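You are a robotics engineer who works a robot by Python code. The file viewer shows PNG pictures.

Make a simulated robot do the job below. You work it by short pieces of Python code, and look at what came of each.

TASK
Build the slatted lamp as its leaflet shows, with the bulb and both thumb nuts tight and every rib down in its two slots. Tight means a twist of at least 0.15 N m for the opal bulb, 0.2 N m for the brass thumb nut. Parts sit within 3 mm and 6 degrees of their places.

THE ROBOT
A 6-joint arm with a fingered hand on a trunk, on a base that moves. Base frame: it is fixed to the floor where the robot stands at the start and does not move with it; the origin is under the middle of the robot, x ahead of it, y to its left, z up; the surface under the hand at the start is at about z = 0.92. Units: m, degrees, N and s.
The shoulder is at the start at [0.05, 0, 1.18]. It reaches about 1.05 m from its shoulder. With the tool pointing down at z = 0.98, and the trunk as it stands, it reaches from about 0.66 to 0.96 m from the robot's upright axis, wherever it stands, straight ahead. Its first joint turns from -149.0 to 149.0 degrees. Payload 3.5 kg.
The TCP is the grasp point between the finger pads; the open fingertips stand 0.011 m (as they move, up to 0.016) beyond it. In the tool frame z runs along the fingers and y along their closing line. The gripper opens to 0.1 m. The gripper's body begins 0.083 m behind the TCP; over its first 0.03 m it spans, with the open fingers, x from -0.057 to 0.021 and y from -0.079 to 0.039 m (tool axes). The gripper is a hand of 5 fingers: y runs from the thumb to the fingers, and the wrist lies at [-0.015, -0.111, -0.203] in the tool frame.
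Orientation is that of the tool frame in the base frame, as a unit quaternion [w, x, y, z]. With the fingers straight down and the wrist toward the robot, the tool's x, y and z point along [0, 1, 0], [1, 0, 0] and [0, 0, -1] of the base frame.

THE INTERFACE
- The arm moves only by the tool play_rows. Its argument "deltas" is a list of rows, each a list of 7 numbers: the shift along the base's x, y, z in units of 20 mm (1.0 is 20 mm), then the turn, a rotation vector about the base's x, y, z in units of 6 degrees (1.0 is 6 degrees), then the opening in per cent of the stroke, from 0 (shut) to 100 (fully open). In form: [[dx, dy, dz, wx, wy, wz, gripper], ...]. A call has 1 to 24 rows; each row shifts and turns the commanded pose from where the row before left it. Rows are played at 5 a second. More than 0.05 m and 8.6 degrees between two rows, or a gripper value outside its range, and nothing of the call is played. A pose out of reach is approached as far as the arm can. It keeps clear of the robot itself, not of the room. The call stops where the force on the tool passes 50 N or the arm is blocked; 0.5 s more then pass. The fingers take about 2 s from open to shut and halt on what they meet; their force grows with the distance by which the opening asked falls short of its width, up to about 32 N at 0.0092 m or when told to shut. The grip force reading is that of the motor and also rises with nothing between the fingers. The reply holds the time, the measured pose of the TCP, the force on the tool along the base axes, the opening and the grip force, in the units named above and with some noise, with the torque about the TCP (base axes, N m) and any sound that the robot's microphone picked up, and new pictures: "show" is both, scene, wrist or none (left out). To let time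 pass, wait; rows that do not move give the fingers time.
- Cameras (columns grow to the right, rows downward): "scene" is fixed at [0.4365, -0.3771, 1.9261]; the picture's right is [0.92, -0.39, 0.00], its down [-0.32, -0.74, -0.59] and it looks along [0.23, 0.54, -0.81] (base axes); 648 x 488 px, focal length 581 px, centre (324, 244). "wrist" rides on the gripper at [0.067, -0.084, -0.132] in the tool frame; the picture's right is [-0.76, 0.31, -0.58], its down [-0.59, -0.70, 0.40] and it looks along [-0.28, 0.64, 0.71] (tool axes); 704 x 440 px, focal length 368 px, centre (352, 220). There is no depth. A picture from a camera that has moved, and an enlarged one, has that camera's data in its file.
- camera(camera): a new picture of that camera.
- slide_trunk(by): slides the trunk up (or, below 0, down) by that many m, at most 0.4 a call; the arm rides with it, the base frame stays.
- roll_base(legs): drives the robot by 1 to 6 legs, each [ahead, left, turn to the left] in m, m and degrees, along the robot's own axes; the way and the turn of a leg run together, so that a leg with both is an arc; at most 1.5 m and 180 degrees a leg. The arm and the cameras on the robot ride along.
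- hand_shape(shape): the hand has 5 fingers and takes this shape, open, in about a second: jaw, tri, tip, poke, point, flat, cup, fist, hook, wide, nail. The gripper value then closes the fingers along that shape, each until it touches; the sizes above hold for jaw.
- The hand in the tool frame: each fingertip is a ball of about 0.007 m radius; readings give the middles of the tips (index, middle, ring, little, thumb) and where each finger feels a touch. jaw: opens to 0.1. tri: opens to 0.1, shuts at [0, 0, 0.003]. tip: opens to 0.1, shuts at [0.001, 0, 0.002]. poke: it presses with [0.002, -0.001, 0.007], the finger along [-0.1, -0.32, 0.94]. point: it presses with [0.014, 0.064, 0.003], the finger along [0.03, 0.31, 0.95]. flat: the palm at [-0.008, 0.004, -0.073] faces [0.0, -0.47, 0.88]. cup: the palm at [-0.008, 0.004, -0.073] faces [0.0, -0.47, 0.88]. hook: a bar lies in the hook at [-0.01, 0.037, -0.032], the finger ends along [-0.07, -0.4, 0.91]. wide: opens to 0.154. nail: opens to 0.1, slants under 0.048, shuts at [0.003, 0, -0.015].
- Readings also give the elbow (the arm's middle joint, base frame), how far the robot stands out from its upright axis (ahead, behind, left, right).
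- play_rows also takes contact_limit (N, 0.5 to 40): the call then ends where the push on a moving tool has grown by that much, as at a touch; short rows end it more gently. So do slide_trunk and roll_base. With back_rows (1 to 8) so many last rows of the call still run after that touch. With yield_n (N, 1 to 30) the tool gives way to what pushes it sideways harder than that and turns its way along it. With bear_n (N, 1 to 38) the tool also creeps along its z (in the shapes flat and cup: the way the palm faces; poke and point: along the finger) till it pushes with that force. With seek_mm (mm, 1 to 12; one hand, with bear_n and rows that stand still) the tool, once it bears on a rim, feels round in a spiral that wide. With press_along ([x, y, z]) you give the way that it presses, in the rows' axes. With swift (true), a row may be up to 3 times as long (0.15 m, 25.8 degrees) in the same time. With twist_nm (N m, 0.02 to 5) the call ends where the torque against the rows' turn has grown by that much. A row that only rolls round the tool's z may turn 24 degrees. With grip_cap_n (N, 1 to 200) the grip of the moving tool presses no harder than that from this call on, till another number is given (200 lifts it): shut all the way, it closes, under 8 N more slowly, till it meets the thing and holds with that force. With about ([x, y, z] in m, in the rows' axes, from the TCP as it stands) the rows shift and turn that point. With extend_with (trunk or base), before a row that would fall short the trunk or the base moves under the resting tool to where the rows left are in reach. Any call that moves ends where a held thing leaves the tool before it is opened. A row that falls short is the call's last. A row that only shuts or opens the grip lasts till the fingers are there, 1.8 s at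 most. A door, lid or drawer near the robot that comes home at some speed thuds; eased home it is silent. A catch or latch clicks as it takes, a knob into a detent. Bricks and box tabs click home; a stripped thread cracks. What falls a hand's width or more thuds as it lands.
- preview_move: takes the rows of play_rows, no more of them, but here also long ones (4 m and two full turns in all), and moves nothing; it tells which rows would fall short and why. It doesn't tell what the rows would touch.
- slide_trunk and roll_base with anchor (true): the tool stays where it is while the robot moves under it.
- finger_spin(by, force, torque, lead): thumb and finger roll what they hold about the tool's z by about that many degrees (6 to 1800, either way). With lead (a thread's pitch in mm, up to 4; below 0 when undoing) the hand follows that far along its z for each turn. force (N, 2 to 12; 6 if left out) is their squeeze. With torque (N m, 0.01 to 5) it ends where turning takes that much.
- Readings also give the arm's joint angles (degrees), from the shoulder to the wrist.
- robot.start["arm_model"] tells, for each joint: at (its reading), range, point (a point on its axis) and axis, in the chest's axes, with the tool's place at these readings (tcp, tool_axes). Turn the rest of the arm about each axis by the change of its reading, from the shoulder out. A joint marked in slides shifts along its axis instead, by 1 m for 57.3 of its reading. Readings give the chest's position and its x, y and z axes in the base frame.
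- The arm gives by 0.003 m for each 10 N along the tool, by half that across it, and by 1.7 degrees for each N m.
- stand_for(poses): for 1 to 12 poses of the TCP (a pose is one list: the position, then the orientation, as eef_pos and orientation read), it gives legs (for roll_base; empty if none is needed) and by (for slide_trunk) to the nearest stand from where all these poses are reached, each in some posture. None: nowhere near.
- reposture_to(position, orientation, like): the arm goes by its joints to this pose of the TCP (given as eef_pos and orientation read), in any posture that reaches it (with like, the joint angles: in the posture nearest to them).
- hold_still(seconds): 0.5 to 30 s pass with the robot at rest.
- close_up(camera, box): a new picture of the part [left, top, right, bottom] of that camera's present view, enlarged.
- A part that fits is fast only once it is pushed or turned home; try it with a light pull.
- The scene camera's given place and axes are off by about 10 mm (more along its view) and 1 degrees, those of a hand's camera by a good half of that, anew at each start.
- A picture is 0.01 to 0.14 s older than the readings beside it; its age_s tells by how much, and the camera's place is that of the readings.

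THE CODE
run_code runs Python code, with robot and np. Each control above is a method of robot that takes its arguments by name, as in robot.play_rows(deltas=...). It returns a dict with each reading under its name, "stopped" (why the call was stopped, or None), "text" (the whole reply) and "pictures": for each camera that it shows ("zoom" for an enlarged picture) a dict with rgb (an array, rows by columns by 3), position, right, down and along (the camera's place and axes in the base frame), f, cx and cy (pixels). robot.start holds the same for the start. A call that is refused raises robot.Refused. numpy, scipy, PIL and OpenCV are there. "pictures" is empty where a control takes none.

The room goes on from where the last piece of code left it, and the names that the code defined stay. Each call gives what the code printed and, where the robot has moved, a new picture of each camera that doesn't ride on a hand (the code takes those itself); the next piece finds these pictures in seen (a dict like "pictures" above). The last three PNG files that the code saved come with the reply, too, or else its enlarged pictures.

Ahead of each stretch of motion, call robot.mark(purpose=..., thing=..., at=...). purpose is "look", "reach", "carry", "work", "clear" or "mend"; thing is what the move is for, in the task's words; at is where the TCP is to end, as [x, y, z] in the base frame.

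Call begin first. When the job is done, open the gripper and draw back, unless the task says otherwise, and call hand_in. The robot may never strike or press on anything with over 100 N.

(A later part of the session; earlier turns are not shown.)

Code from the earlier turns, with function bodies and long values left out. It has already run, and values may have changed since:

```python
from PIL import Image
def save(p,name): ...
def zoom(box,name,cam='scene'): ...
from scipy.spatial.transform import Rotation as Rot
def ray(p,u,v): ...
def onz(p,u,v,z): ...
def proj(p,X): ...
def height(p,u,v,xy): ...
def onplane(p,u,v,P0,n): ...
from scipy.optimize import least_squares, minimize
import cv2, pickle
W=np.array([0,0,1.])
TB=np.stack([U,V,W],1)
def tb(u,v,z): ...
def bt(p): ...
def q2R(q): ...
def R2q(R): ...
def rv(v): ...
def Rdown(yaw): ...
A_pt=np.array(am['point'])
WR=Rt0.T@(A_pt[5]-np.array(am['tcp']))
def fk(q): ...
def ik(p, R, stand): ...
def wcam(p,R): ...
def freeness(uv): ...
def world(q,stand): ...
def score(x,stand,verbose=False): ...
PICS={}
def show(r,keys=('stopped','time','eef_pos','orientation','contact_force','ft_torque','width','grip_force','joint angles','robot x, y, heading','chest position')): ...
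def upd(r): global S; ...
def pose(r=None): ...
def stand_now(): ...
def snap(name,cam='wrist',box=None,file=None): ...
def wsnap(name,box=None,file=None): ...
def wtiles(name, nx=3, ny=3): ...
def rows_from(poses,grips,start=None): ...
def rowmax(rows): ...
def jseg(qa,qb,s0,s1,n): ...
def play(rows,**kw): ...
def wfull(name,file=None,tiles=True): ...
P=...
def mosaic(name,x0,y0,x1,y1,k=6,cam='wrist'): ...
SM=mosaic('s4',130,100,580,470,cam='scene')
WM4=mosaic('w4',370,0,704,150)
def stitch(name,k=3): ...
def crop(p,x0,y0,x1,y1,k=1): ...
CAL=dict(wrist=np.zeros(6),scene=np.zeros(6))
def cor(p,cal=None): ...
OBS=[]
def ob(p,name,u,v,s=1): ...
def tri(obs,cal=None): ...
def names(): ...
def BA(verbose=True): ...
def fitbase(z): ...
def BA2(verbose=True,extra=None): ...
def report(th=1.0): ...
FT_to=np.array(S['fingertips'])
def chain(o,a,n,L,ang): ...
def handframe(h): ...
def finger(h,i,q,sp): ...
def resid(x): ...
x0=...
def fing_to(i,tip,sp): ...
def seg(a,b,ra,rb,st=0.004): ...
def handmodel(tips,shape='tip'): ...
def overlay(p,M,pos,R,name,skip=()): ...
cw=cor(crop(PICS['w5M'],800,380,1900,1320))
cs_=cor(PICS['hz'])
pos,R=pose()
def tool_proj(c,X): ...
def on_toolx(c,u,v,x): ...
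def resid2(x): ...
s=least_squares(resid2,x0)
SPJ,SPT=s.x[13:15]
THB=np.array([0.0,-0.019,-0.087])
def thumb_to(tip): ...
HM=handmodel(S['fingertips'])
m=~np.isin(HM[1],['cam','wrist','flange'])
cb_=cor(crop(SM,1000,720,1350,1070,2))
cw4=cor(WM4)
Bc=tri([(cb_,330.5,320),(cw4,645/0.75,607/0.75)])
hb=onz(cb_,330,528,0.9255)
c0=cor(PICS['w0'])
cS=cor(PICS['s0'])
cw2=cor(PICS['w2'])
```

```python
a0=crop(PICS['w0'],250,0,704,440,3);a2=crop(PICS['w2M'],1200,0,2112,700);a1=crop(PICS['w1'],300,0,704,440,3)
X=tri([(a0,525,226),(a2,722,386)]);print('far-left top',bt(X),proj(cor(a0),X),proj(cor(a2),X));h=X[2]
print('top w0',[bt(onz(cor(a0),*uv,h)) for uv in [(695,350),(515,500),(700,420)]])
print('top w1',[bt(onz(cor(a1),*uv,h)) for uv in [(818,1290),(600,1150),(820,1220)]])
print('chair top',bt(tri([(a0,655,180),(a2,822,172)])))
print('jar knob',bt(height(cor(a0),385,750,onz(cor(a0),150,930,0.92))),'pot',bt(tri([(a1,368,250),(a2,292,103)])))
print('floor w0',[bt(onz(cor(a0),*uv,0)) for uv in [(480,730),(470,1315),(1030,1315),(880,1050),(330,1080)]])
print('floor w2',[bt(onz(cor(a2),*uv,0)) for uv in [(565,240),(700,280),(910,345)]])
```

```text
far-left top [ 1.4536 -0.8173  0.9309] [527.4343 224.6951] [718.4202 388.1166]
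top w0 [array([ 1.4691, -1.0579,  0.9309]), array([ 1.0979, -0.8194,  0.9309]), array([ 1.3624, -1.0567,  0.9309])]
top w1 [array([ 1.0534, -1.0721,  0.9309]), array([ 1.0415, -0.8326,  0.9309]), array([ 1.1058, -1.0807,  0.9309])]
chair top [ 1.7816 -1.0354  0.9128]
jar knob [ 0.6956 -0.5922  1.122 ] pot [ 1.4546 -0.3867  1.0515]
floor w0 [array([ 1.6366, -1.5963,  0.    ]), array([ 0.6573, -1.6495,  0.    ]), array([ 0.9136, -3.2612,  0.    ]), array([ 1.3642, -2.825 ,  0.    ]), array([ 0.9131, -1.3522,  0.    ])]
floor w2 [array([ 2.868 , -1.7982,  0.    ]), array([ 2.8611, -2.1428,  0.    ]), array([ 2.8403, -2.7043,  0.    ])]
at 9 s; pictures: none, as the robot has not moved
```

```python
KN=np.array([[0.0065,0.043,-0.035,0.008],[-0.012,0.036,-0.029,0.0075],[-0.031,0.029,-0.031,0.0075],[-0.045,0.021,-0.04,0.0075]])
def hand_tip(w):
    tips=FT_to.copy();zz=0.003+0.005*np.sin(np.pi*min(w,0.1)/0.1)
    tips[0]=[0.001,w/2+0.007,zz];tips[4]=[0,-w/2-0.007,zz]
    M,l=handmodel(tips);M=np.r_[M,KN[1:]];l=np.r_[l,['k']*3]
    keep=~((l=='palm')&(M[:,0]-M[:,3]<-0.059));M[~keep,0]=-0.059+M[~keep,3]
    return M,l
def Rtool(yaw,tx=0,ty=0):
    # yaw: heading of tool y from +u ; tx: lean of the wrist back toward -y ; ty: lean of the wrist toward +x
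    return Rdown(yaw+12.2)@rv([-tx,0,0])@rv([0,-ty,0])
print(Rtool(-12.2,30)@WR,Rtool(-12.2,0,30)@WR)
LC=np.array([0.6934,0.3344]);RODS=[np.array([0.6937,0.2881]),np.array([0.6928,0.3807])];ZROD=1.166
def rodclr(M,p,R,rad=0.003):
    X=bt(p+M[0][:,:3]@R.T);out=[]
    for c in RODS:
        d=np.hypot(np.linalg.norm(X[:,:2]-c,axis=1),np.maximum(0,X[:,2]-ZROD))-M[0][:,3]-rad;out.append((d.min(),M[1][d.argmin()]))
    return out
H50=hand_tip(0.051);BO=np.array([0,0,0.010])
for ty in (0,15):
  print('ty',ty)
  for tx in (10,20,25,30,35,40,45,55):
    row=[]
    for yaw in range(-70,11,10):
        R=Rtool(yaw,tx,ty);p=tb(*LC,1.043)-R@BO;c=rodclr(H50,p,R);row.append(f'{c[0][0]*1000:4.0f}/{c[1][0]*1000:3.0f}')
    print(tx,' '.join(row))
```

```text
[-0.1978 -0.0149  0.1201] [-0.1113  0.0885  0.1832]
ty 0
10    5/-11    5/ -3    4/  3   -1/  9   -1/ 14   -6/ 17   -7/ 19  -11/ 20   -8/ 21
20   12/-11   12/ -4   12/  3    7/  9    3/ 13    2/ 17   -5/ 21   -8/ 24   -9/ 25
25   12/-11   16/ -4   16/  3   11/  9    6/ 14    4/ 19   -0/ 23   -8/ 26   -6/ 27
30   13/-11   17/ -4   19/  3   15/ 10   10/ 16    6/ 21    5/ 24   -3/ 27   -9/ 28
35   15/-11   18/ -3   22/  5   20/ 12   14/ 17   10/ 22    6/ 26    1/ 28   -7/ 28
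40   16/ -7   19/ -1   23/  6   24/ 13   18/ 19   13/ 23    9/ 26    5/ 29   -2/ 29
45   18/ -8   20/  0   24/  7   27/ 14   23/ 19   17/ 24   12/ 27    7/ 29    2/ 31
55   21/ -6   23/  2   26/  9   29/ 15   31/ 21   25/ 25   19/ 29   13/ 31    7/ 32
ty 15
10   10/-15   10/-17    8/-15    8/-18    6/-13    4/ -9    5/ -6    8/ -4    5/ -0
20   12/-14   16/-14   16/-12   14/-16   14/-11   11/ -7    7/ -1    5/  2    6/  6
25   13/-15   17/-12   21/-11   18/-16   16/-10   15/ -3   10/  1    7/  6    5/ 10
30   14/-15   18/-10   22/-10   22/-12   20/ -6   18/ -1   15/  5    9/  9    5/ 13
35   15/-15   18/ -8   23/ -8   27/-11   23/ -4   21/  2   18/  8   13/ 12    7/ 16
40   16/ -9   19/ -5   23/-10   27/ -8   27/ -1   24/  5   21/ 11   17/ 15   11/ 18
45   18/-11   21/ -5   24/-12   28/ -6   31/  1   27/  8   23/ 13   20/ 17   14/ 20
55   21/ -7   23/ -9   26/ -9   29/ -1   32/  6   35/ 12   30/ 17   25/ 21   20/ 24
at 9 s; pictures: none, as the robot has not moved
```

```python
robot.mark(purpose='reach',thing='opal bulb',at=[0.70,0.265,0.995])
r=upd(robot.roll_base(legs=[[-0.14,0,0]]));show(r)
r=upd(robot.hold_still(seconds=0.5));show(r)
wfull('w6','z1.png');stitch('w6');stand=stand_now();print(bt([stand[0],stand[1],0]))
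```

```text
{'stopped': None, 'time': 11.1, 'eef_pos': [0.6775, 0.487, 1.3421], 'orientation': [-0.401, 0.911, 0.095, 0.0], 'contact_force': [-0.4, -0.4, 0.0], 'ft_torque': [-0.02, -0.02, 0.02], 'width': 0.0998, 'grip_force': 0.0, 'joint angles': [-17.2, 118.4, 0.0, 18.2, 8.8, -110.7, 112.9], 'robot x, y, heading': [-0.0023, 0.0458, 12.5], 'chest position': [0.0012, 0.0499, 1.1799]}
{'stopped': None, 'time': 11.6, 'eef_pos': [0.6772, 0.4872, 1.3419], 'orientation': [-0.401, 0.911, 0.095, 0.0], 'contact_force': [-0.2, 0.1, 0.2], 'ft_torque': [0.03, -0.01, 0.02], 'width': 0.0998, 'grip_force': 0.0, 'joint angles': [-17.2, 118.4, 0.0, 18.2, 8.8, -110.7, 112.9], 'robot x, y, heading': [-0.0019, 0.0458, 12.5], 'chest position': [0.0033, 0.0516, 1.1804]}
[0.0141 0.0497 0.    ]
at 12 s; pictures: scene, z1.png
```

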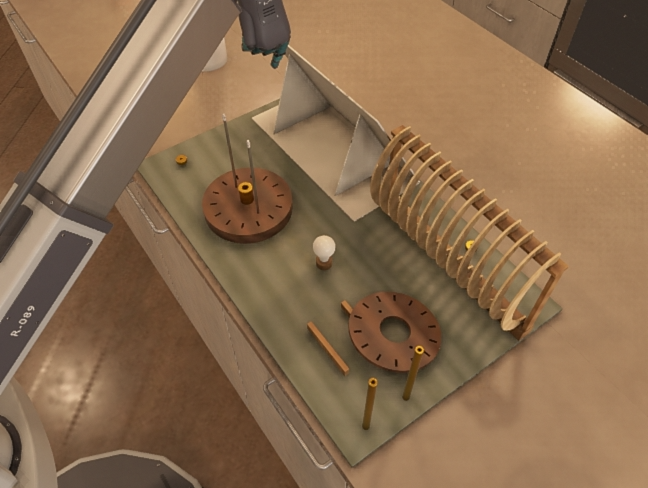

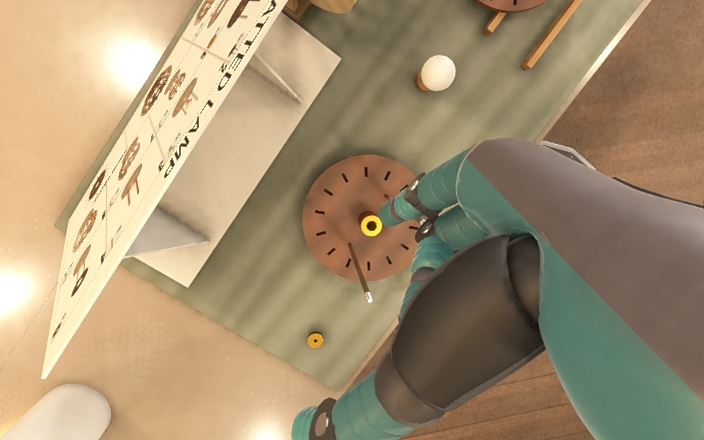

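```python
W6a=mosaic('w6',295,145,430,355);W6b=mosaic('w6',405,0,590,100)
SM1=mosaic('s6',170,105,300,250,cam='scene')
save(W6a,'z1.png');save(W6b,'z2.png');save(SM1,'z3.png')
```

```text
at 12 s; pictures: z1.png, z2.png, z3.png
```

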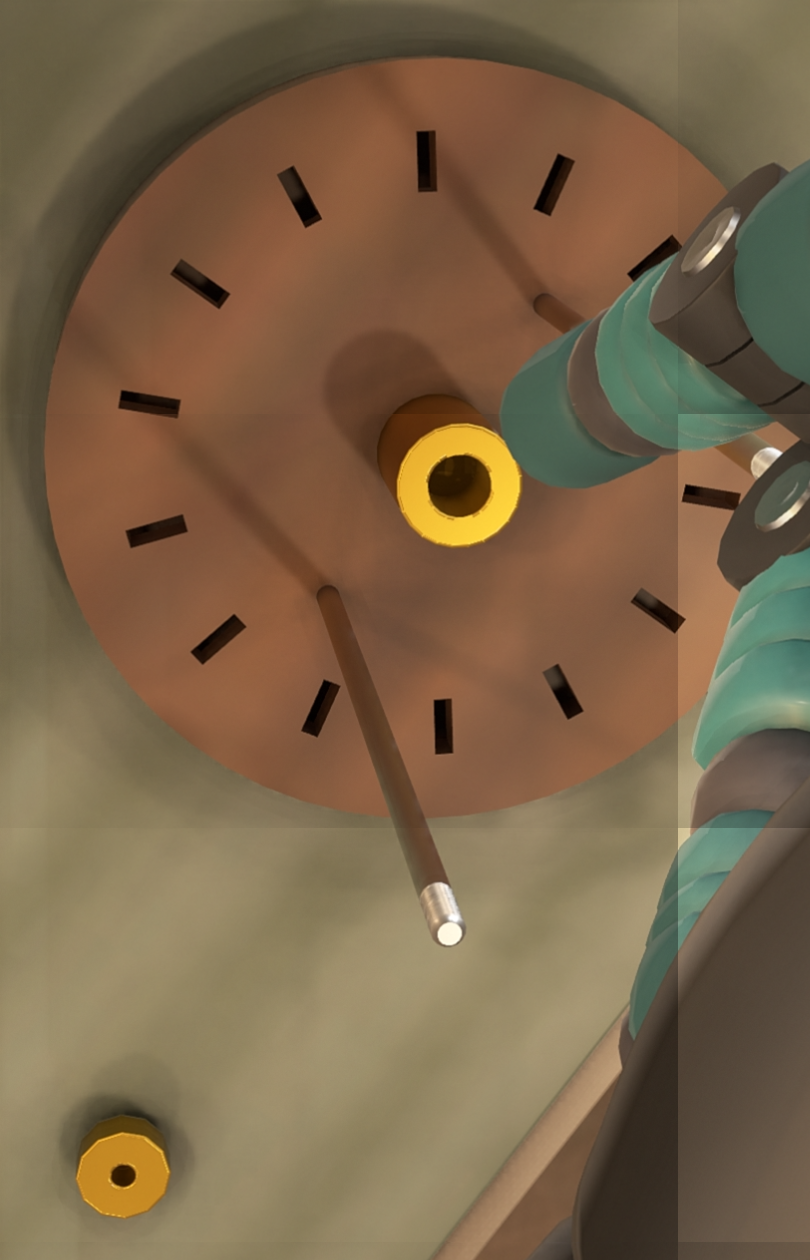

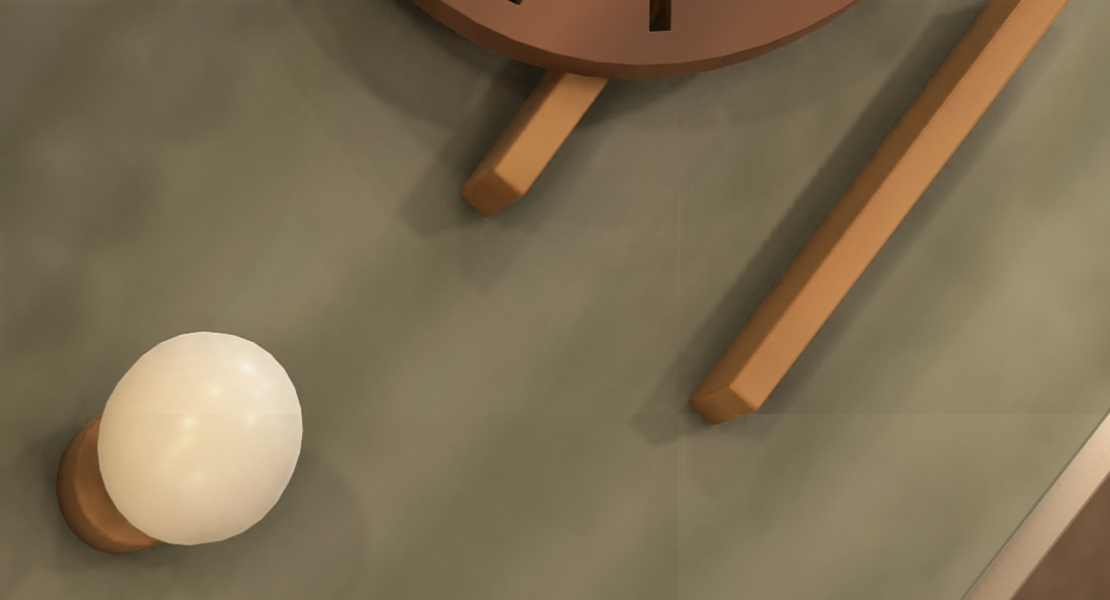

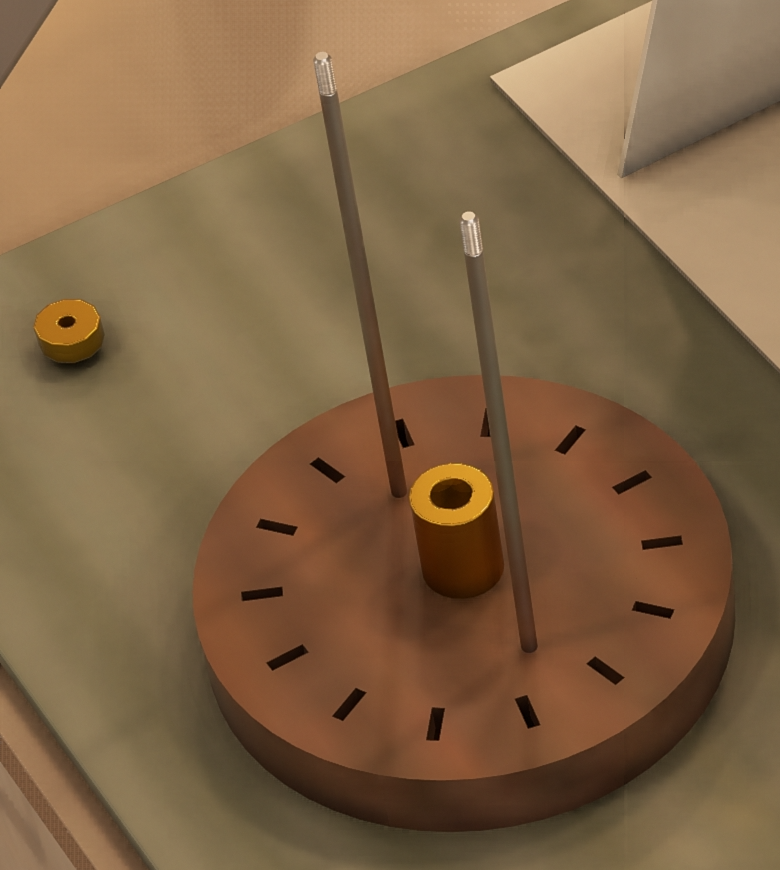

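```python
for k,uv in {3:(218,639),4:(321,708),2:(157,531),1:(149,404),0:(200,284),13:(299,197),12:(427,161),11:(554,185),5:(443,726),6:(563,692),7:(658,610),8:(711,497)}.items(): ob(W6a,f'b{k}',*uv)
for n,a,b in [('sock',(459.5,485.5),(451,494)),('topB',(450,933),(321,56)),('nut1',(123,1175),(67,322))]: ob(W6a,n,*a);ob(SM1,n,*b)
ob(W6b,'ubulb',200,438);ob(crop(SM,1000,720,1350,1070,2),'ubulb',330.5,320)
LOOSE={tuple(PICS[n]['position']) for n in('w1','w2','w3','w4')}
def BA3(verbose=True,extra=None):
    N=[n for n in names() if not n.startswith('b') and not n.startswith('rib')]
    X0=np.array([tri([(p,u,v) for p,m,u,v in OBS if m==n]) for n in N])
    N2=N+[f'b{k}' for k in range(14)]+[f'rib{k}' for k in range(1,15)];idx={n:i for i,n in enumerate(N2)}
    groups={};views=[]
    for p,n,u,v in OBS:
        if n in idx:
            key=tuple(p['position'])
            if p['cam']=='wrist' and key not in views: views.append(key)
            groups.setdefault(id(p),(p,[],[],views.index(key) if p['cam']=='wrist' else -1));groups[id(p)][1].append(idx[n]);groups[id(p)][2].append((u,v))
    nv=len(views);sd=np.array([[0.6]*3+[0.15]*3 if k in LOOSE else [0.2]*3+[0.04]*3 for k in views])
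    def pts(x):
        b=x[12:17];a=np.radians(b[4]+np.arange(14)*360/14)
        B=np.stack([b[0]+b[3]*np.cos(a),b[1]+b[3]*np.sin(a),b[2]+0*a],1)@TB.T
        rb=np.c_[x[18:46].reshape(14,2),np.full(14,x[17])]@TB.T
        return np.r_[x[46+6*nv:].reshape(-1,3),B,rb]/1000
    def res(x):
        X=pts(x);out=[];dv=x[46:46+6*nv].reshape(nv,6)
        for p,ii,uv,vi in groups.values():
            cal=dict(wrist=x[:6]+dv[vi],scene=x[6:12]);out.append((proj(cor(p,cal),X[ii])-np.array(uv)).ravel()/0.6)
        if extra: out.append(extra(dict(wrist=x[:6],scene=x[6:12])))
        out.append((dv/sd).ravel());out.append(x[:3]/4);out.append(x[3:6]/0.4);out.append(x[6:9]/10);out.append(x[9:12]/0.8)
        return np.concatenate(out)
    x0=np.r_[CAL['wrist'],CAL['scene'],[693,334,956,73,0.5],1168,np.array([[968,143-28.1*i] for i in range(14)]).ravel(),np.zeros(6*nv),X0.ravel()*1000]
    s=least_squares(res,x0,loss='soft_l1',f_scale=2)
    CAL['wrist']=s.x[:6];CAL['scene']=s.x[6:12];cov=np.linalg.inv(s.jac.T@s.jac)
    if verbose: print('rms',np.sqrt(np.mean(s.fun[:-12]**2)),'max',abs(s.fun[:-12]).max(),'\nwrist',s.x[:6],'\nscene',s.x[6:12],'\nbase',s.x[12:18],'\nsd',np.sqrt(np.diag(cov))[:18],'\n',s.x[46:46+6*nv].reshape(nv,6).round(2))
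    X=pts(s.x);return {n:X[i] for n,i in idx.items()},s.x[12:17]
PT,BASE=BA3()
for n in ['sock','topB','nut1','ubulb','rib1','rib14','nut2','matC','h0','h1']: print(n,bt(PT[n]))
c=cor(W6a);zs=PT['sock'][2]
print('socket D',np.linalg.norm(onz(c,398,485,zs)-onz(c,521,485,zs)),'bore',np.linalg.norm(onz(c,428,485,zs)-onz(c,491,485,zs)))
zb=BASE[2]/1000;print('slot',np.linalg.norm(onz(c,427,131,zb)-onz(c,427,191,zb)),np.linalg.norm(onz(c,417,161,zb)-onz(c,436.5,161,zb)))
print('rod D',np.linalg.norm(onz(c,433,930,PT['topB'][2])-onz(c,466,930,PT['topB'][2])),'nut D',np.linalg.norm(onz(c,77,1175,PT['nut1'][2])-onz(c,169,1175,PT['nut1'][2])))
```

```text
rms 0.5710141294438889 max 2.432264853637207 
wrist [-2.6052 -5.0314 -6.8809 -0.0607 -0.3964  0.4282] 
scene [-2.804  -2.4244  9.9169  0.8709 -0.1999 -0.2428] 
base [ 695.4919  332.1037  963.22     72.8558    0.4259 1174.4611] 
sd [1.9928 1.0676 3.1828 0.0929 0.0808 0.1539 2.3208 2.1702 3.953  0.0824 0.0935 0.1433 1.726  1.837  3.9717 0.2316 0.1597 3.5103] 
 [[ 0.16  0.13 -0.85 -0.13 -0.13 -0.12]
 [-0.19 -0.31  0.96 -0.08  0.06 -0.04]
 [-0.21 -0.01  0.3  -0.17 -0.06 -0.05]
 [-0.48  0.63 -0.61  0.03 -0.21 -0.11]
 [ 0.07 -0.05  0.01  0.02  0.02  0.03]]
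sock [0.6955 0.3321 1.0028]
topB [0.6951 0.3782 1.1702]
nut1 [0.6393 0.5443 0.9481]
ubulb [0.747  0.1126 0.9925]
rib1 [0.9649 0.1393 1.1745]
rib14 [ 0.9676 -0.2244  1.1745]
nut2 [ 1.0204 -0.0339  0.9493]
matC [ 1.0676 -0.2437  0.9314]
h0 [ 0.7618 -0.052   0.9543]
h1 [ 0.7611 -0.1438  0.9548]
socket D 0.02920064800937888 bore 0.014956332716547895
slot 0.01464351066111051 0.004830819010763446
rod D 0.005445623890813594 nut D 0.02507985623370528
at 12 s; pictures: none, as the robot has not moved
```

```python
rc=crop(SM,2180,880,2680,1480,2);save(rc,'z1.png')
save(crop(PICS['w3M'],1600,50,2112,560,2),'z2.png')
save(crop(WM4,0,0,700,520,2),'z3.png')
```

```text
at 12 s; pictures: z1.png, z2.png, z3.png
```

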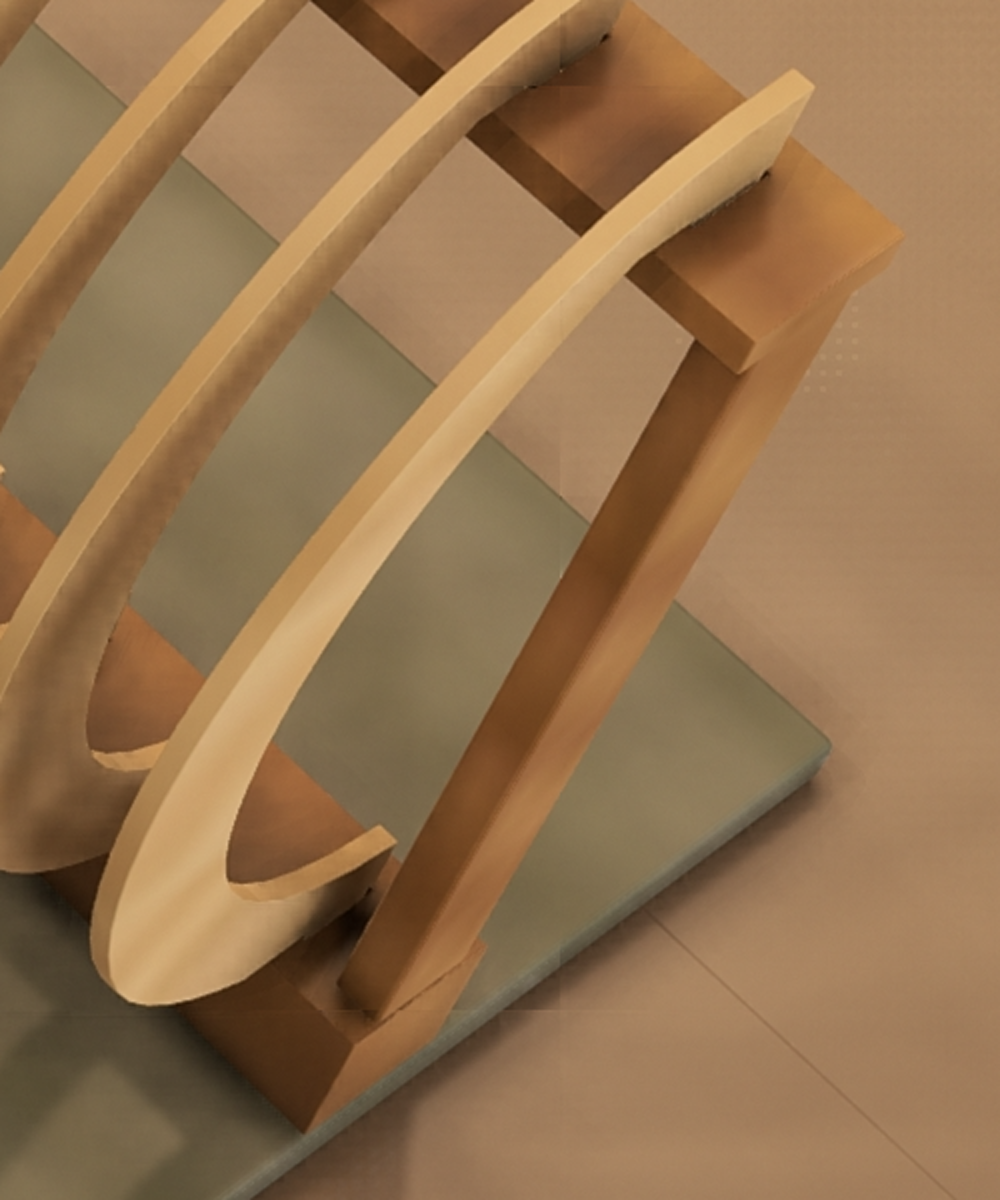

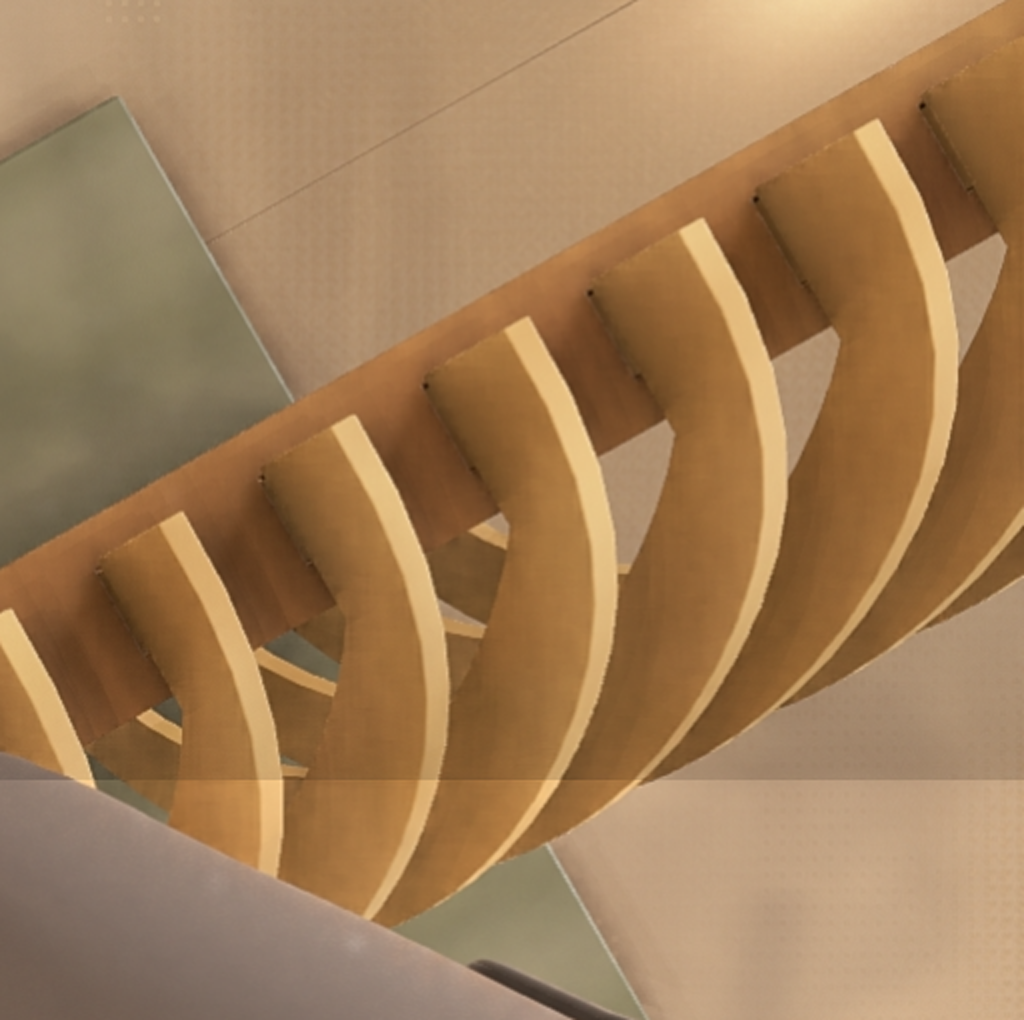

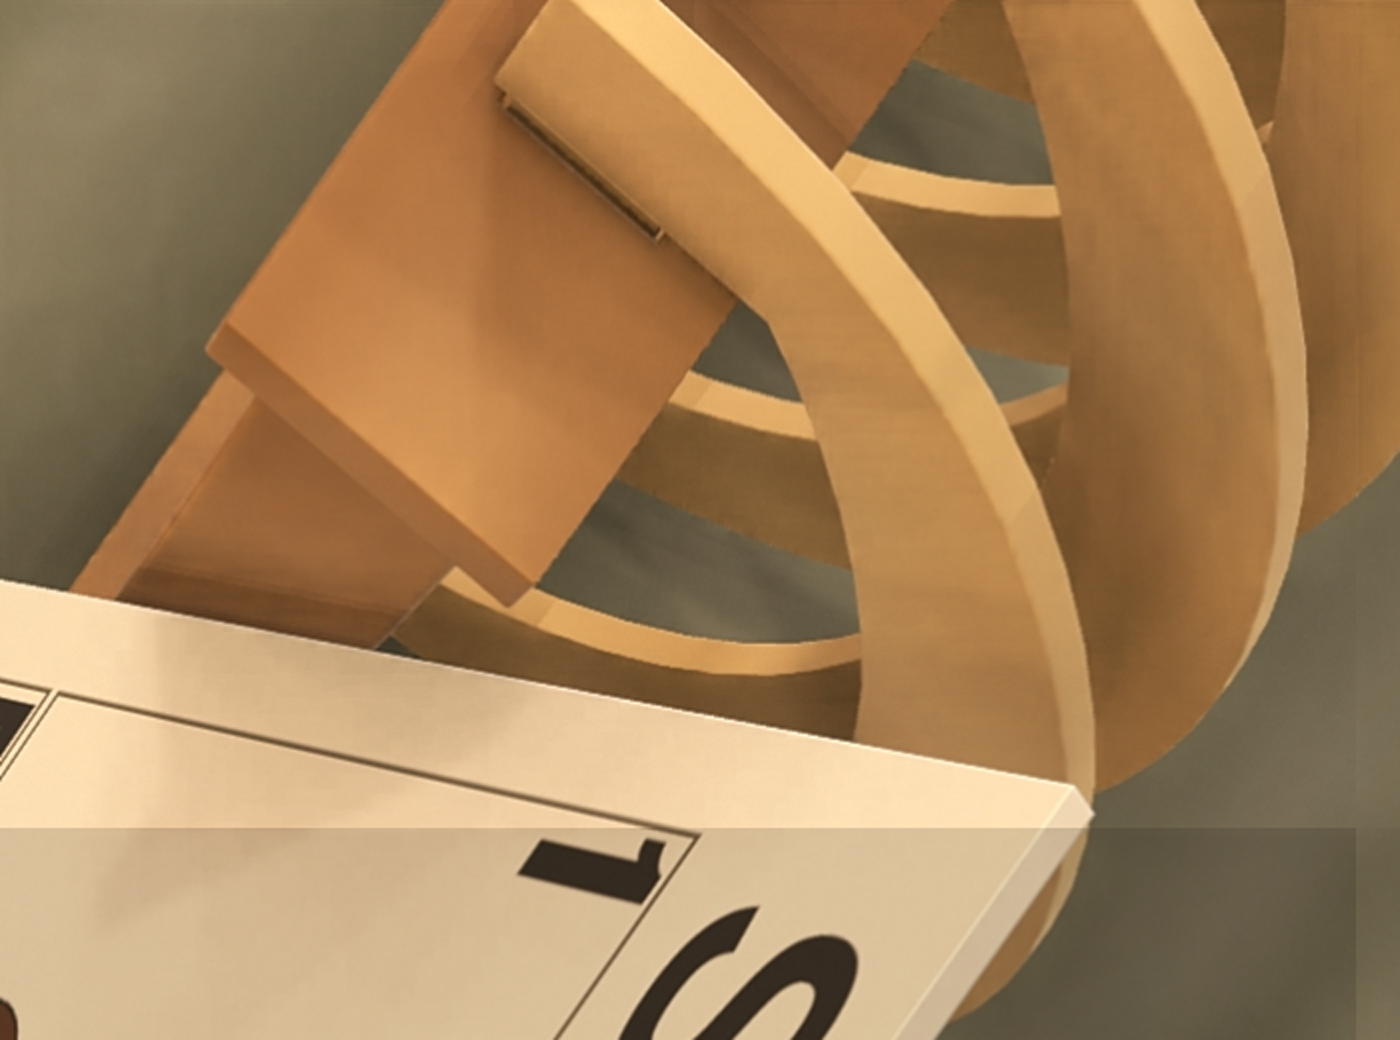

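```python
def rectify(p,O,ex,ey,x0,x1,y0,y1,res=0.00025):
    c=cor(p);xs=np.arange(x0,x1,res);ys=np.arange(y1,y0,-res);X,Y=np.meshgrid(xs,ys)
    P=np.asarray(O)+X[...,None]*ex+Y[...,None]*ey;uv=proj(c,P).astype(np.float32)
    return cv2.remap(np.asarray(p['rgb']),uv[...,0],uv[...,1],cv2.INTER_LINEAR)
def grid(im,x0,y1,res,step=0.01):
    im=im.copy()
    for x in np.arange(np.ceil(x0/step)*step,x0+im.shape[1]*res,step):
        i=int(round((x-x0)/res));im[::4,min(i,im.shape[1]-1)]=(0,255,255) if abs(round(x/step))%5==0 else (0,0,255)
    for y in np.arange(np.floor(y1/step)*step,y1-im.shape[0]*res,-step):
        j=int(round((y1-y)/res));im[min(j,im.shape[0]-1),::4]=(0,255,255) if abs(round(y/step))%5==0 else (0,0,255)
    return im
rdir=PT['rib1']-PT['rib14'];rdir/=np.linalg.norm(rdir);rn=np.cross(rdir,W);print(bt(rdir),bt(rn))
A=rectify(SM,PT['rib14']-rdir*0.002,rn,W,-0.11,0.02,-0.26,0.01)
B=rectify(PICS['w2M'],PT['rib2']-rdir*0.002,rn,W,-0.11,0.02,-0.26,0.01)
Cc=rectify(PICS['w3M'],PT['rib11']+rdir*0.002,rn,W,-0.11,0.02,-0.26,0.01)
Image.fromarray(np.concatenate([grid(x,-0.11,0.01,0.00025) for x in (A,B,Cc)],1)).save('z1.png')
```

```text
[-0.0072  1.      0.    ] [1.     0.0072 0.    ]
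at 12 s; pictures: z1.png
```

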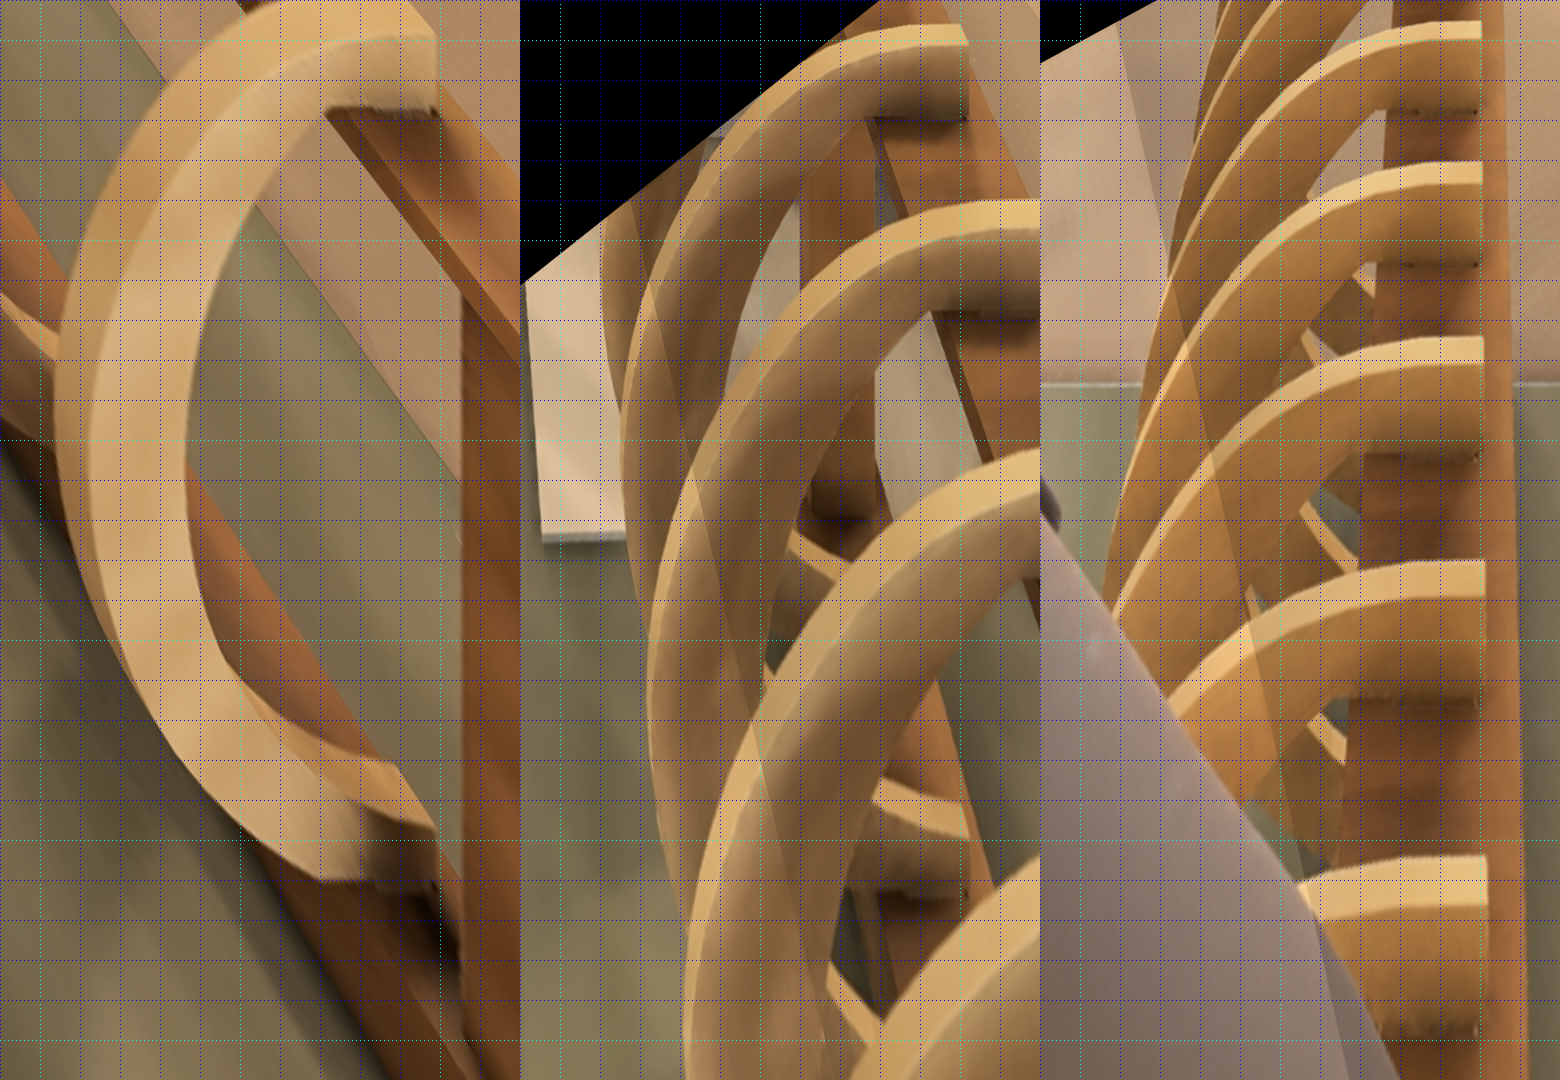

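```python
from scipy.spatial import cKDTree
from scipy.spatial.transform import Slerp
from scipy.interpolate import CubicSpline, PchipInterpolator
from matplotlib.path import Path as MPath
RIBO=np.array([(0,0),(-10,-0.5),(-20,-2),(-30,-6),(-40,-12),(-50,-21),(-60,-33),(-70,-49),(-80,-72),(-86,-105),(-84,-130),(-75,-160),(-60,-188),(-45,-202),(-30,-212),(-16,-212),(-16,-222),(-2,-222),(-2,-212),(0,-212),(0,-197),(-15,-193),(-30,-186),(-50,-165),(-60,-140),(-63,-105),(-57,-70),(-45,-40),(-27,-18),(-16,-18),(-16,-26),(-2,-26),(-2,-18),(0,-18)])/1000
def ribcloud():
    g=np.array([(x,z) for x in np.arange(-0.09,0.001,0.003) for z in np.arange(-0.23,0.001,0.003)]);g=g[MPath(RIBO).contains_points(g)]
    e=np.concatenate([np.linspace(a,b,max(2,int(np.linalg.norm(b-a)/0.003))) for a,b in zip(RIBO,np.roll(RIBO,-1,0))]);g=np.r_[g,e]
    return np.concatenate([np.c_[g[:,0],np.full(len(g),s),g[:,1]] for s in(-0.002,0.002)])
RIBC=ribcloud()
def box(lo,hi,st=0.004):
    ax=[np.linspace(a,b,max(2,int((b-a)/st)+1)) for a,b in zip(lo,hi)];G=np.stack(np.meshgrid(*ax,indexing='ij'),-1).reshape(-1,3)
    m=(np.isclose(G,lo)|np.isclose(G,hi)).any(1);return G[m]@TB.T
def cyl(u,v,r,z0,z1,st=0.004):
    out=[]
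    for z in np.linspace(z0,z1,max(2,int((z1-z0)/st)+1)):
        for rr in ([r] if z<z1 else np.arange(r,0,-st)):
            a=np.linspace(0,2*np.pi,max(8,int(2*np.pi*rr/st)),endpoint=False);out.append(np.c_[u+rr*np.cos(a),v+rr*np.sin(a),z+0*a])
    return np.concatenate(out)@TB.T
ENV={}
def setenv(**kw):
    for k,v in kw.items():
        if v is None: ENV.pop(k,None)
        else: ENV[k]=cKDTree(v)
zr=PT['rib1'][2]
setenv(rack=np.r_[box([0.943,-0.245,zr-0.027],[0.973,0.168,zr-0.018]),box([0.943,-0.245,0.925],[0.973,0.168,zr-0.212]),box([0.948,-0.243,0.95],[0.973,-0.232,zr-0.02]),box([0.948,0.155,0.95],[0.973,0.167,zr-0.02])],
 leaflet=np.array([tb(1.04-0.17*a,0.14+0.425*b,0.93+0.305*a) for a in np.linspace(0,1,60) for b in np.linspace(0,1,80)]+[tb(0.88+0.06*a+c*(0.16-0.12*a),vv,0.93+0.2*a) for a in np.linspace(0,1,30) for c in np.linspace(0,1,20) for vv in(0.25,0.5)]),
 rodA=cyl(0.695,0.286,0.003,0.96,1.17),rodB=cyl(0.695,0.378,0.003,0.96,1.17),base=np.r_[cyl(0.695,0.332,0.098,0.925,0.961),cyl(0.695,0.332,0.015,0.96,1.001)],
 sl1=cyl(0.609,-0.208,0.006,0.925,1.118),sl2=cyl(0.70,-0.207,0.006,0.925,1.118),ring=cyl(0.761,-0.097,0.089,0.925,0.965),jar=cyl(0.70,-0.59,0.1,0.92,1.13,0.01),bottle=cyl(0.885,0.87,0.06,0.92,1.3,0.01),
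 counter=box([0.52,-0.72,0.88],[1.64,1.2,0.925],0.012))
for k in range(1,15): setenv(**{f'rib{k}':PT[f'rib{k}']+RIBC@np.stack([rn,rdir,W])})
def boom(p,R,stand):
    sh=np.array([stand[0],stand[1],stand[3]])+rv([0,0,stand[2]])@A_pt[1];w=p+R@WR;d=(w-sh)/np.linalg.norm(w-sh)
    return np.r_[seg(sh,w-0.12*d,0.075,0.068,0.02),seg(w-0.12*d,w,0.05,0.05,0.02)]
def clear(p,R,M,stand,skip=(),held=None):
    X=np.c_[p+M[0][:,:3]@R.T,M[0][:,3]];B=boom(p,R,stand);lab=np.r_[M[1],['boom']*len(B)];X=np.r_[X,B]
    if held is not None: X=np.r_[X,np.c_[p+held@R.T,np.zeros(len(held))]];lab=np.r_[lab,['held']*len(held)]
    best=(9,'','')
    for k,t in ENV.items():
        if k in skip: continue
        lo=t.mins-0.13;hi=t.maxes+0.13;m=((X[:,:3]>lo)&(X[:,:3]<hi)).all(1)
        if not m.any(): continue
        d=t.query(X[m,:3],distance_upper_bound=0.15)[0]-X[m,3];i=d.argmin()
        if d[i]<best[0]: best=(round(float(d[i]),4),k,str(lab[m][i]))
    return best
QLO=np.array([-147,38,-1,0,-164,-115,-172.]);QHI=np.array([147,138,1,19,164,115,172.])
def check(P,M,st=None,skip=(),held=None,verbose=False):
    st=st or stand_now();Q=np.array([ik(p,R,st)[0] for p,R in P]);C=[clear(p,R,M,st,skip,held) for p,R in P]
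    if verbose:
        for (p,R),q,c in zip(P,Q,C): print(bt(p),q.round(1),c)
    i=int(np.argmin([c[0] for c in C]));print('n',len(P),'qmin',Q.min(0).round(1)[[0,1,3,4,5,6]],'qmax',Q.max(0).round(1)[[0,1,3,4,5,6]],'dq',abs(np.diff(Q,axis=0)).max().round(1) if len(P)>1 else 0,'clear',C[i],'at',i)
    return Q,C
def path(keys,step=0.03,ang=6.5,start=None,ease=True,n=None):
    # smooth path through key poses (pos,R); returns poses, one a row
    K=[start or pose()]+list(keys);Pk=np.array([k[0] for k in K]);Rk=Rot.from_matrix(np.array([k[1] for k in K]))
    dl=np.array([max(np.linalg.norm(Pk[i+1]-Pk[i])/step,np.degrees((Rk[i+1]*Rk[i].inv()).magnitude())/ang,0.3) for i in range(len(K)-1)]);T=np.r_[0,np.cumsum(dl)]
    sp=PchipInterpolator(T,bt(Pk)) if len(K)>2 else (lambda t:bt(Pk[0]+np.outer(t/T[-1],Pk[1]-Pk[0])));sl=Slerp(T,Rk)
    n=n or int(np.ceil(T[-1]+(1 if ease else 0)))
    w=np.ones(n)
    if ease and n>2: w[0]=0.6;w[-1]=0.4
    t=np.minimum(np.cumsum(w)/w.sum()*T[-1],T[-1])
    return list(zip(sp(t)@TB.T,sl(t).as_matrix()))
HOPEN=hand_tip(0.1);H70=hand_tip(0.07)
Rb=Rtool(-8,30);pb=PT['ubulb']-Rb@BO;pre=pb-Rb[:,2]*0.07
qa=np.array(S['joint angles']);qb=ik(pre,Rb,stand)[0];print(qb,ik(pb,Rb,stand)[0])
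P=path([(tb(0.735,0.17,1.26),Rtool(35,30,8)),(pre,Rb)],step=0.035)
Q,C=check(P,HOPEN,verbose=True)
print(proj(wcam(pre,Rb),[PT['ubulb'],PT['sock'],PT['rib1'],PT['rib7']]))
```

```text
Traceback (most recent call last):
  File "code34", line 5, in <module>
    from matplotlib.path import Path as MPath
ModuleNotFoundError: No module named 'matplotlib'
at 12 s; pictures: none, as the robot has not moved
```

```python
RIBO=np.array([(0,0),(-10,-0.5),(-20,-2),(-30,-6),(-40,-12),(-50,-21),(-60,-33),(-70,-49),(-80,-72),(-86,-105),(-84,-130),(-75,-160),(-60,-188),(-45,-202),(-30,-212),(-16,-212),(-16,-222),(-2,-222),(-2,-212),(0,-212),(0,-197),(-15,-193),(-30,-186),(-50,-165),(-60,-140),(-63,-105),(-57,-70),(-45,-40),(-27,-18),(-16,-18),(-16,-26),(-2,-26),(-2,-18),(0,-18)])/1000
def ribcloud():
    poly=(RIBO*1000).astype(np.float32)
    g=np.array([(x,z) for x in np.arange(-0.09,0.001,0.003) for z in np.arange(-0.23,0.001,0.003) if cv2.pointPolygonTest(poly,(x*1000,z*1000),False)>0])
    e=np.concatenate([np.linspace(a,b,max(2,int(np.linalg.norm(b-a)/0.003))) for a,b in zip(RIBO,np.roll(RIBO,-1,0))]);g=np.r_[g,e]
    return np.concatenate([np.c_[g[:,0],np.full(len(g),s),g[:,1]] for s in(-0.002,0.002)])
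RIBC=ribcloud()
def box(lo,hi,st=0.004):
    ax=[np.linspace(a,b,max(2,int((b-a)/st)+1)) for a,b in zip(lo,hi)];G=np.stack(np.meshgrid(*ax,indexing='ij'),-1).reshape(-1,3)
    m=(np.isclose(G,lo)|np.isclose(G,hi)).any(1);return G[m]@TB.T
def cyl(u,v,r,z0,z1,st=0.004):
    out=[]
    for z in np.linspace(z0,z1,max(2,int((z1-z0)/st)+1)):
        for rr in ([r] if z<z1 else np.arange(r,0,-st)):
            a=np.linspace(0,2*np.pi,max(8,int(2*np.pi*rr/st)),endpoint=False);out.append(np.c_[u+rr*np.cos(a),v+rr*np.sin(a),z+0*a])
    return np.concatenate(out)@TB.T
ENV={}
def setenv(**kw):
    for k,v in kw.items():
        if v is None: ENV.pop(k,None)
        else: ENV[k]=cKDTree(v)
zr=PT['rib1'][2]
setenv(rack=np.r_[box([0.943,-0.245,zr-0.027],[0.973,0.168,zr-0.018]),box([0.943,-0.245,0.925],[0.973,0.168,zr-0.212]),box([0.948,-0.243,0.95],[0.973,-0.232,zr-0.02]),box([0.948,0.155,0.95],[0.973,0.167,zr-0.02])],
 leaflet=np.array([tb(1.04-0.17*a,0.14+0.425*b,0.93+0.305*a) for a in np.linspace(0,1,60) for b in np.linspace(0,1,80)]+[tb(0.88+0.06*a+c*(0.16-0.12*a),vv,0.93+0.2*a) for a in np.linspace(0,1,30) for c in np.linspace(0,1,20) for vv in(0.25,0.5)]),
 rodA=cyl(0.695,0.286,0.003,0.96,1.17),rodB=cyl(0.695,0.378,0.003,0.96,1.17),base=np.r_[cyl(0.695,0.332,0.098,0.925,0.961),cyl(0.695,0.332,0.015,0.96,1.001)],
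 sl1=cyl(0.609,-0.208,0.006,0.925,1.118),sl2=cyl(0.70,-0.207,0.006,0.925,1.118),ring=cyl(0.761,-0.097,0.089,0.925,0.965),jar=cyl(0.70,-0.59,0.1,0.92,1.13,0.01),bottle=cyl(0.885,0.87,0.06,0.92,1.3,0.01),
 counter=box([0.52,-0.72,0.88],[1.64,1.2,0.925],0.012))
for k in range(1,15): setenv(**{f'rib{k}':PT[f'rib{k}']+RIBC@np.stack([rn,rdir,W])})
def boom(p,R,stand):
    sh=np.array([stand[0],stand[1],stand[3]])+rv([0,0,stand[2]])@A_pt[1];w=p+R@WR;d=(w-sh)/np.linalg.norm(w-sh)
    return np.r_[seg(sh,w-0.16*d,0.075,0.068,0.02),seg(w-0.12*d,w,0.05,0.05,0.02)]
def clear(p,R,M,stand,skip=(),held=None):
    X=np.c_[p+M[0][:,:3]@R.T,M[0][:,3]];B=boom(p,R,stand);lab=np.r_[M[1],['boom']*len(B)];X=np.r_[X,B]
    if held is not None: X=np.r_[X,np.c_[p+held@R.T,np.zeros(len(held))]];lab=np.r_[lab,['held']*len(held)]
    best=(9,'','')
    for k,t in ENV.items():
        if k in skip: continue
        lo=t.mins-0.13;hi=t.maxes+0.13;m=((X[:,:3]>lo)&(X[:,:3]<hi)).all(1)
        if not m.any(): continue
        d=t.query(X[m,:3],distance_upper_bound=0.15)[0]-X[m,3];i=d.argmin()
        if d[i]<best[0]: best=(round(float(d[i]),4),k,str(lab[m][i]))
    return best
QLO=np.array([-147,38,-1,0,-164,-115,-172.]);QHI=np.array([147,138,1,19,164,115,172.])
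def check(P,M,st=None,skip=(),held=None,verbose=False):
    st=st or stand_now();Q=np.array([ik(p,R,st)[0] for p,R in P]);C=[clear(p,R,M,st,skip,held) for p,R in P]
    if verbose:
        for (p,R),q,c in zip(P,Q,C): print(bt(p),q.round(1),c)
    i=int(np.argmin([c[0] for c in C]));print('n',len(P),'qmin',Q.min(0).round(1)[[0,1,3,4,5,6]],'qmax',Q.max(0).round(1)[[0,1,3,4,5,6]],'dq',abs(np.diff(Q,axis=0)).max().round(1) if len(P)>1 else 0,'clear',C[i],'at',i)
    return Q,C
def path(keys,step=0.03,ang=6.5,start=None,ease=True,n=None):
    # smooth path through key poses (pos,R); returns poses, one a row
    K=[start or pose()]+list(keys);Pk=np.array([k[0] for k in K]);Rk=Rot.from_matrix(np.array([k[1] for k in K]))
    dl=np.array([max(np.linalg.norm(Pk[i+1]-Pk[i])/step,np.degrees((Rk[i+1]*Rk[i].inv()).magnitude())/ang,0.3) for i in range(len(K)-1)]);T=np.r_[0,np.cumsum(dl)]
    sp=PchipInterpolator(T,bt(Pk)) if len(K)>2 else (lambda t:bt(Pk[0]+np.outer(t/T[-1],Pk[1]-Pk[0])));sl=Slerp(T,Rk)
    n=n or int(np.ceil(T[-1]+(1 if ease else 0)))
    w=np.ones(n)
    if ease and n>2: w[0]=0.6;w[-1]=0.4
    t=np.minimum(np.cumsum(w)/w.sum()*T[-1],T[-1])
    return list(zip(sp(t)@TB.T,sl(t).as_matrix()))
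HOPEN=hand_tip(0.1);H70=hand_tip(0.07)
Rb=Rtool(-8,30);pb=PT['ubulb']-Rb@BO;pre=pb-Rb[:,2]*0.04+W*0.04
qa=np.array(S['joint angles']);qb=ik(pre,Rb,stand)[0];print(qb,ik(pb,Rb,stand)[0])
P=path([(tb(0.745,0.13,1.25),Rtool(30,28,8)),(pre,Rb)],step=0.035)
Q,C=check(P,HOPEN,verbose=True)
print(proj(wcam(pre,Rb),[PT['ubulb'],PT['sock'],PT['rib1'],PT['rib7']]))
```

```text
[ -9.493   91.8648   0.      -0.7945 -33.804  -30.2456  37.1651] [ -8.7739  83.0097   0.       0.4933 -43.8587 -22.8638  48.3387]
[0.7648 0.3238 1.3418] [ -17.1  118.7    0.    17.8    6.7 -110.   108.8] (0.111, 'leaflet', 'f02')
[0.7647 0.3088 1.3414] [ -16.7  119.1    0.    17.3    3.8 -108.6  101.9] (0.1076, 'leaflet', 'f02')
[0.7645 0.2943 1.3405] [ -16.2  119.4    0.    16.8    1.1 -106.8   95.1] (0.1045, 'leaflet', 'f02')
[0.7642 0.2804 1.3393] [ -15.8  119.6    0.    16.2   -1.3 -104.7   88.5] (0.1017, 'leaflet', 'f02')
[0.7638 0.2669 1.3376] [ -15.3  119.8    0.    15.5   -3.3 -102.2   82. ] (0.0992, 'leaflet', 'f02')
[0.7632 0.2541 1.3355] [-14.8 120.    0.   14.8  -5.  -99.4  75.6] (0.0971, 'leaflet', 'f02')
[0.7626 0.2417 1.3329] [-14.2 120.    0.   14.1  -6.2 -96.4  69.4] (0.0953, 'leaflet', 'f02')
[0.7619 0.23   1.3299] [-13.6 120.1   0.   13.3  -7.1 -93.1  63.2] (0.0938, 'leaflet', 'f02')
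[0.7611 0.2187 1.3265] [-12.9 120.    0.   12.5  -7.5 -89.7  57.1] (0.0924, 'leaflet', 'f02')
[0.7602 0.2081 1.3227] [-12.2 119.9   0.   11.6  -7.5 -86.1  51. ] (0.0913, 'leaflet', 'f02')
[0.7593 0.198  1.3184] [-11.4 119.6   0.   10.8  -7.1 -82.4  44.7] (0.0901, 'leaflet', 'f02')
[0.7582 0.1885 1.3137] [-10.5 119.3   0.    9.9  -6.2 -78.6  38.4] (0.089, 'leaflet', 'f02')
[0.757  0.1796 1.3085] [ -9.5 118.9   0.    9.   -4.8 -74.8  31.8] (0.0878, 'leaflet', 'f02')
[0.7558 0.1713 1.3029] [ -8.4 118.3   0.    8.2  -2.9 -71.   25. ] (0.0866, 'leaflet', 'f02')
[0.7545 0.1636 1.2968] [ -7.2 117.7   0.    7.4  -0.4 -67.3  17.8] (0.0854, 'leaflet', 'f02')
[0.7531 0.1565 1.2902] [ -6.  116.9   0.    6.6   2.7 -63.7  10.2] (0.0841, 'leaflet', 'f02')
[0.7517 0.15   1.2832] [ -4.7 116.    0.    5.9   6.5 -60.3   2.1] (0.083, 'leaflet', 'f02')
[0.7501 0.1441 1.2757] [ -3.4 115.    0.    5.2  10.9 -57.3  -6.5] (0.082, 'leaflet', 'f02')
[0.7485 0.1388 1.2677] [ -2.  113.9   0.    4.6  15.9 -54.7 -15.8] (0.0815, 'leaflet', 'f02')
[0.7468 0.1341 1.2592] [ -0.6 112.6   0.    4.   21.5 -52.6 -25.7] (0.0815, 'leaflet', 'f02')
[0.7451 0.1301 1.2503] [  0.8 111.3   0.    3.6  27.6 -51.2 -36. ] (0.0824, 'leaflet', 'f02')
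[0.7426 0.1266 1.2345] [ -0.6 109.9   0.    2.6  20.9 -46.7 -28. ] (0.0769, 'leaflet', 'f02')
[0.7389 0.1233 1.2071] [ -2.4 107.1   0.    1.6  12.5 -41.6 -18. ] (0.0752, 'leaflet', 'f02')
[0.7344 0.1206 1.1717] [ -4.3 103.3   0.    0.5   2.  -36.5  -5.7] (0.0869, 'leaflet', 'f02')
[0.7294 0.1183 1.1319] [ -6.4  98.7   0.   -0.3 -11.3 -32.3  10.1] (0.1106, 'leaflet', 'f02')
[0.7242 0.1166 1.0914] [ -8.6  93.8   0.   -0.7 -27.3 -30.3  29.2] (0.1041, 'rib2', 'f02')
[0.7222 0.1161 1.0758] [ -9.5  91.9   0.   -0.8 -33.8 -30.2  37.2] (0.1035, 'rib2', 'f02')
n 27 qmin [ -17.1   91.9   -0.8  -33.8 -110.   -36. ] qmax [  0.8 120.1  17.8  27.6 -30.2 108.8] dq 19.1 clear (0.0752, 'leaflet', 'f02') at 22
[[ 257.5845  357.178 ]
 [-639.6928  133.0238]
 [ 369.6315   36.3803]
 [ 480.1331  147.1837]]
at 12 s; pictures: none, as the robot has not moved
```

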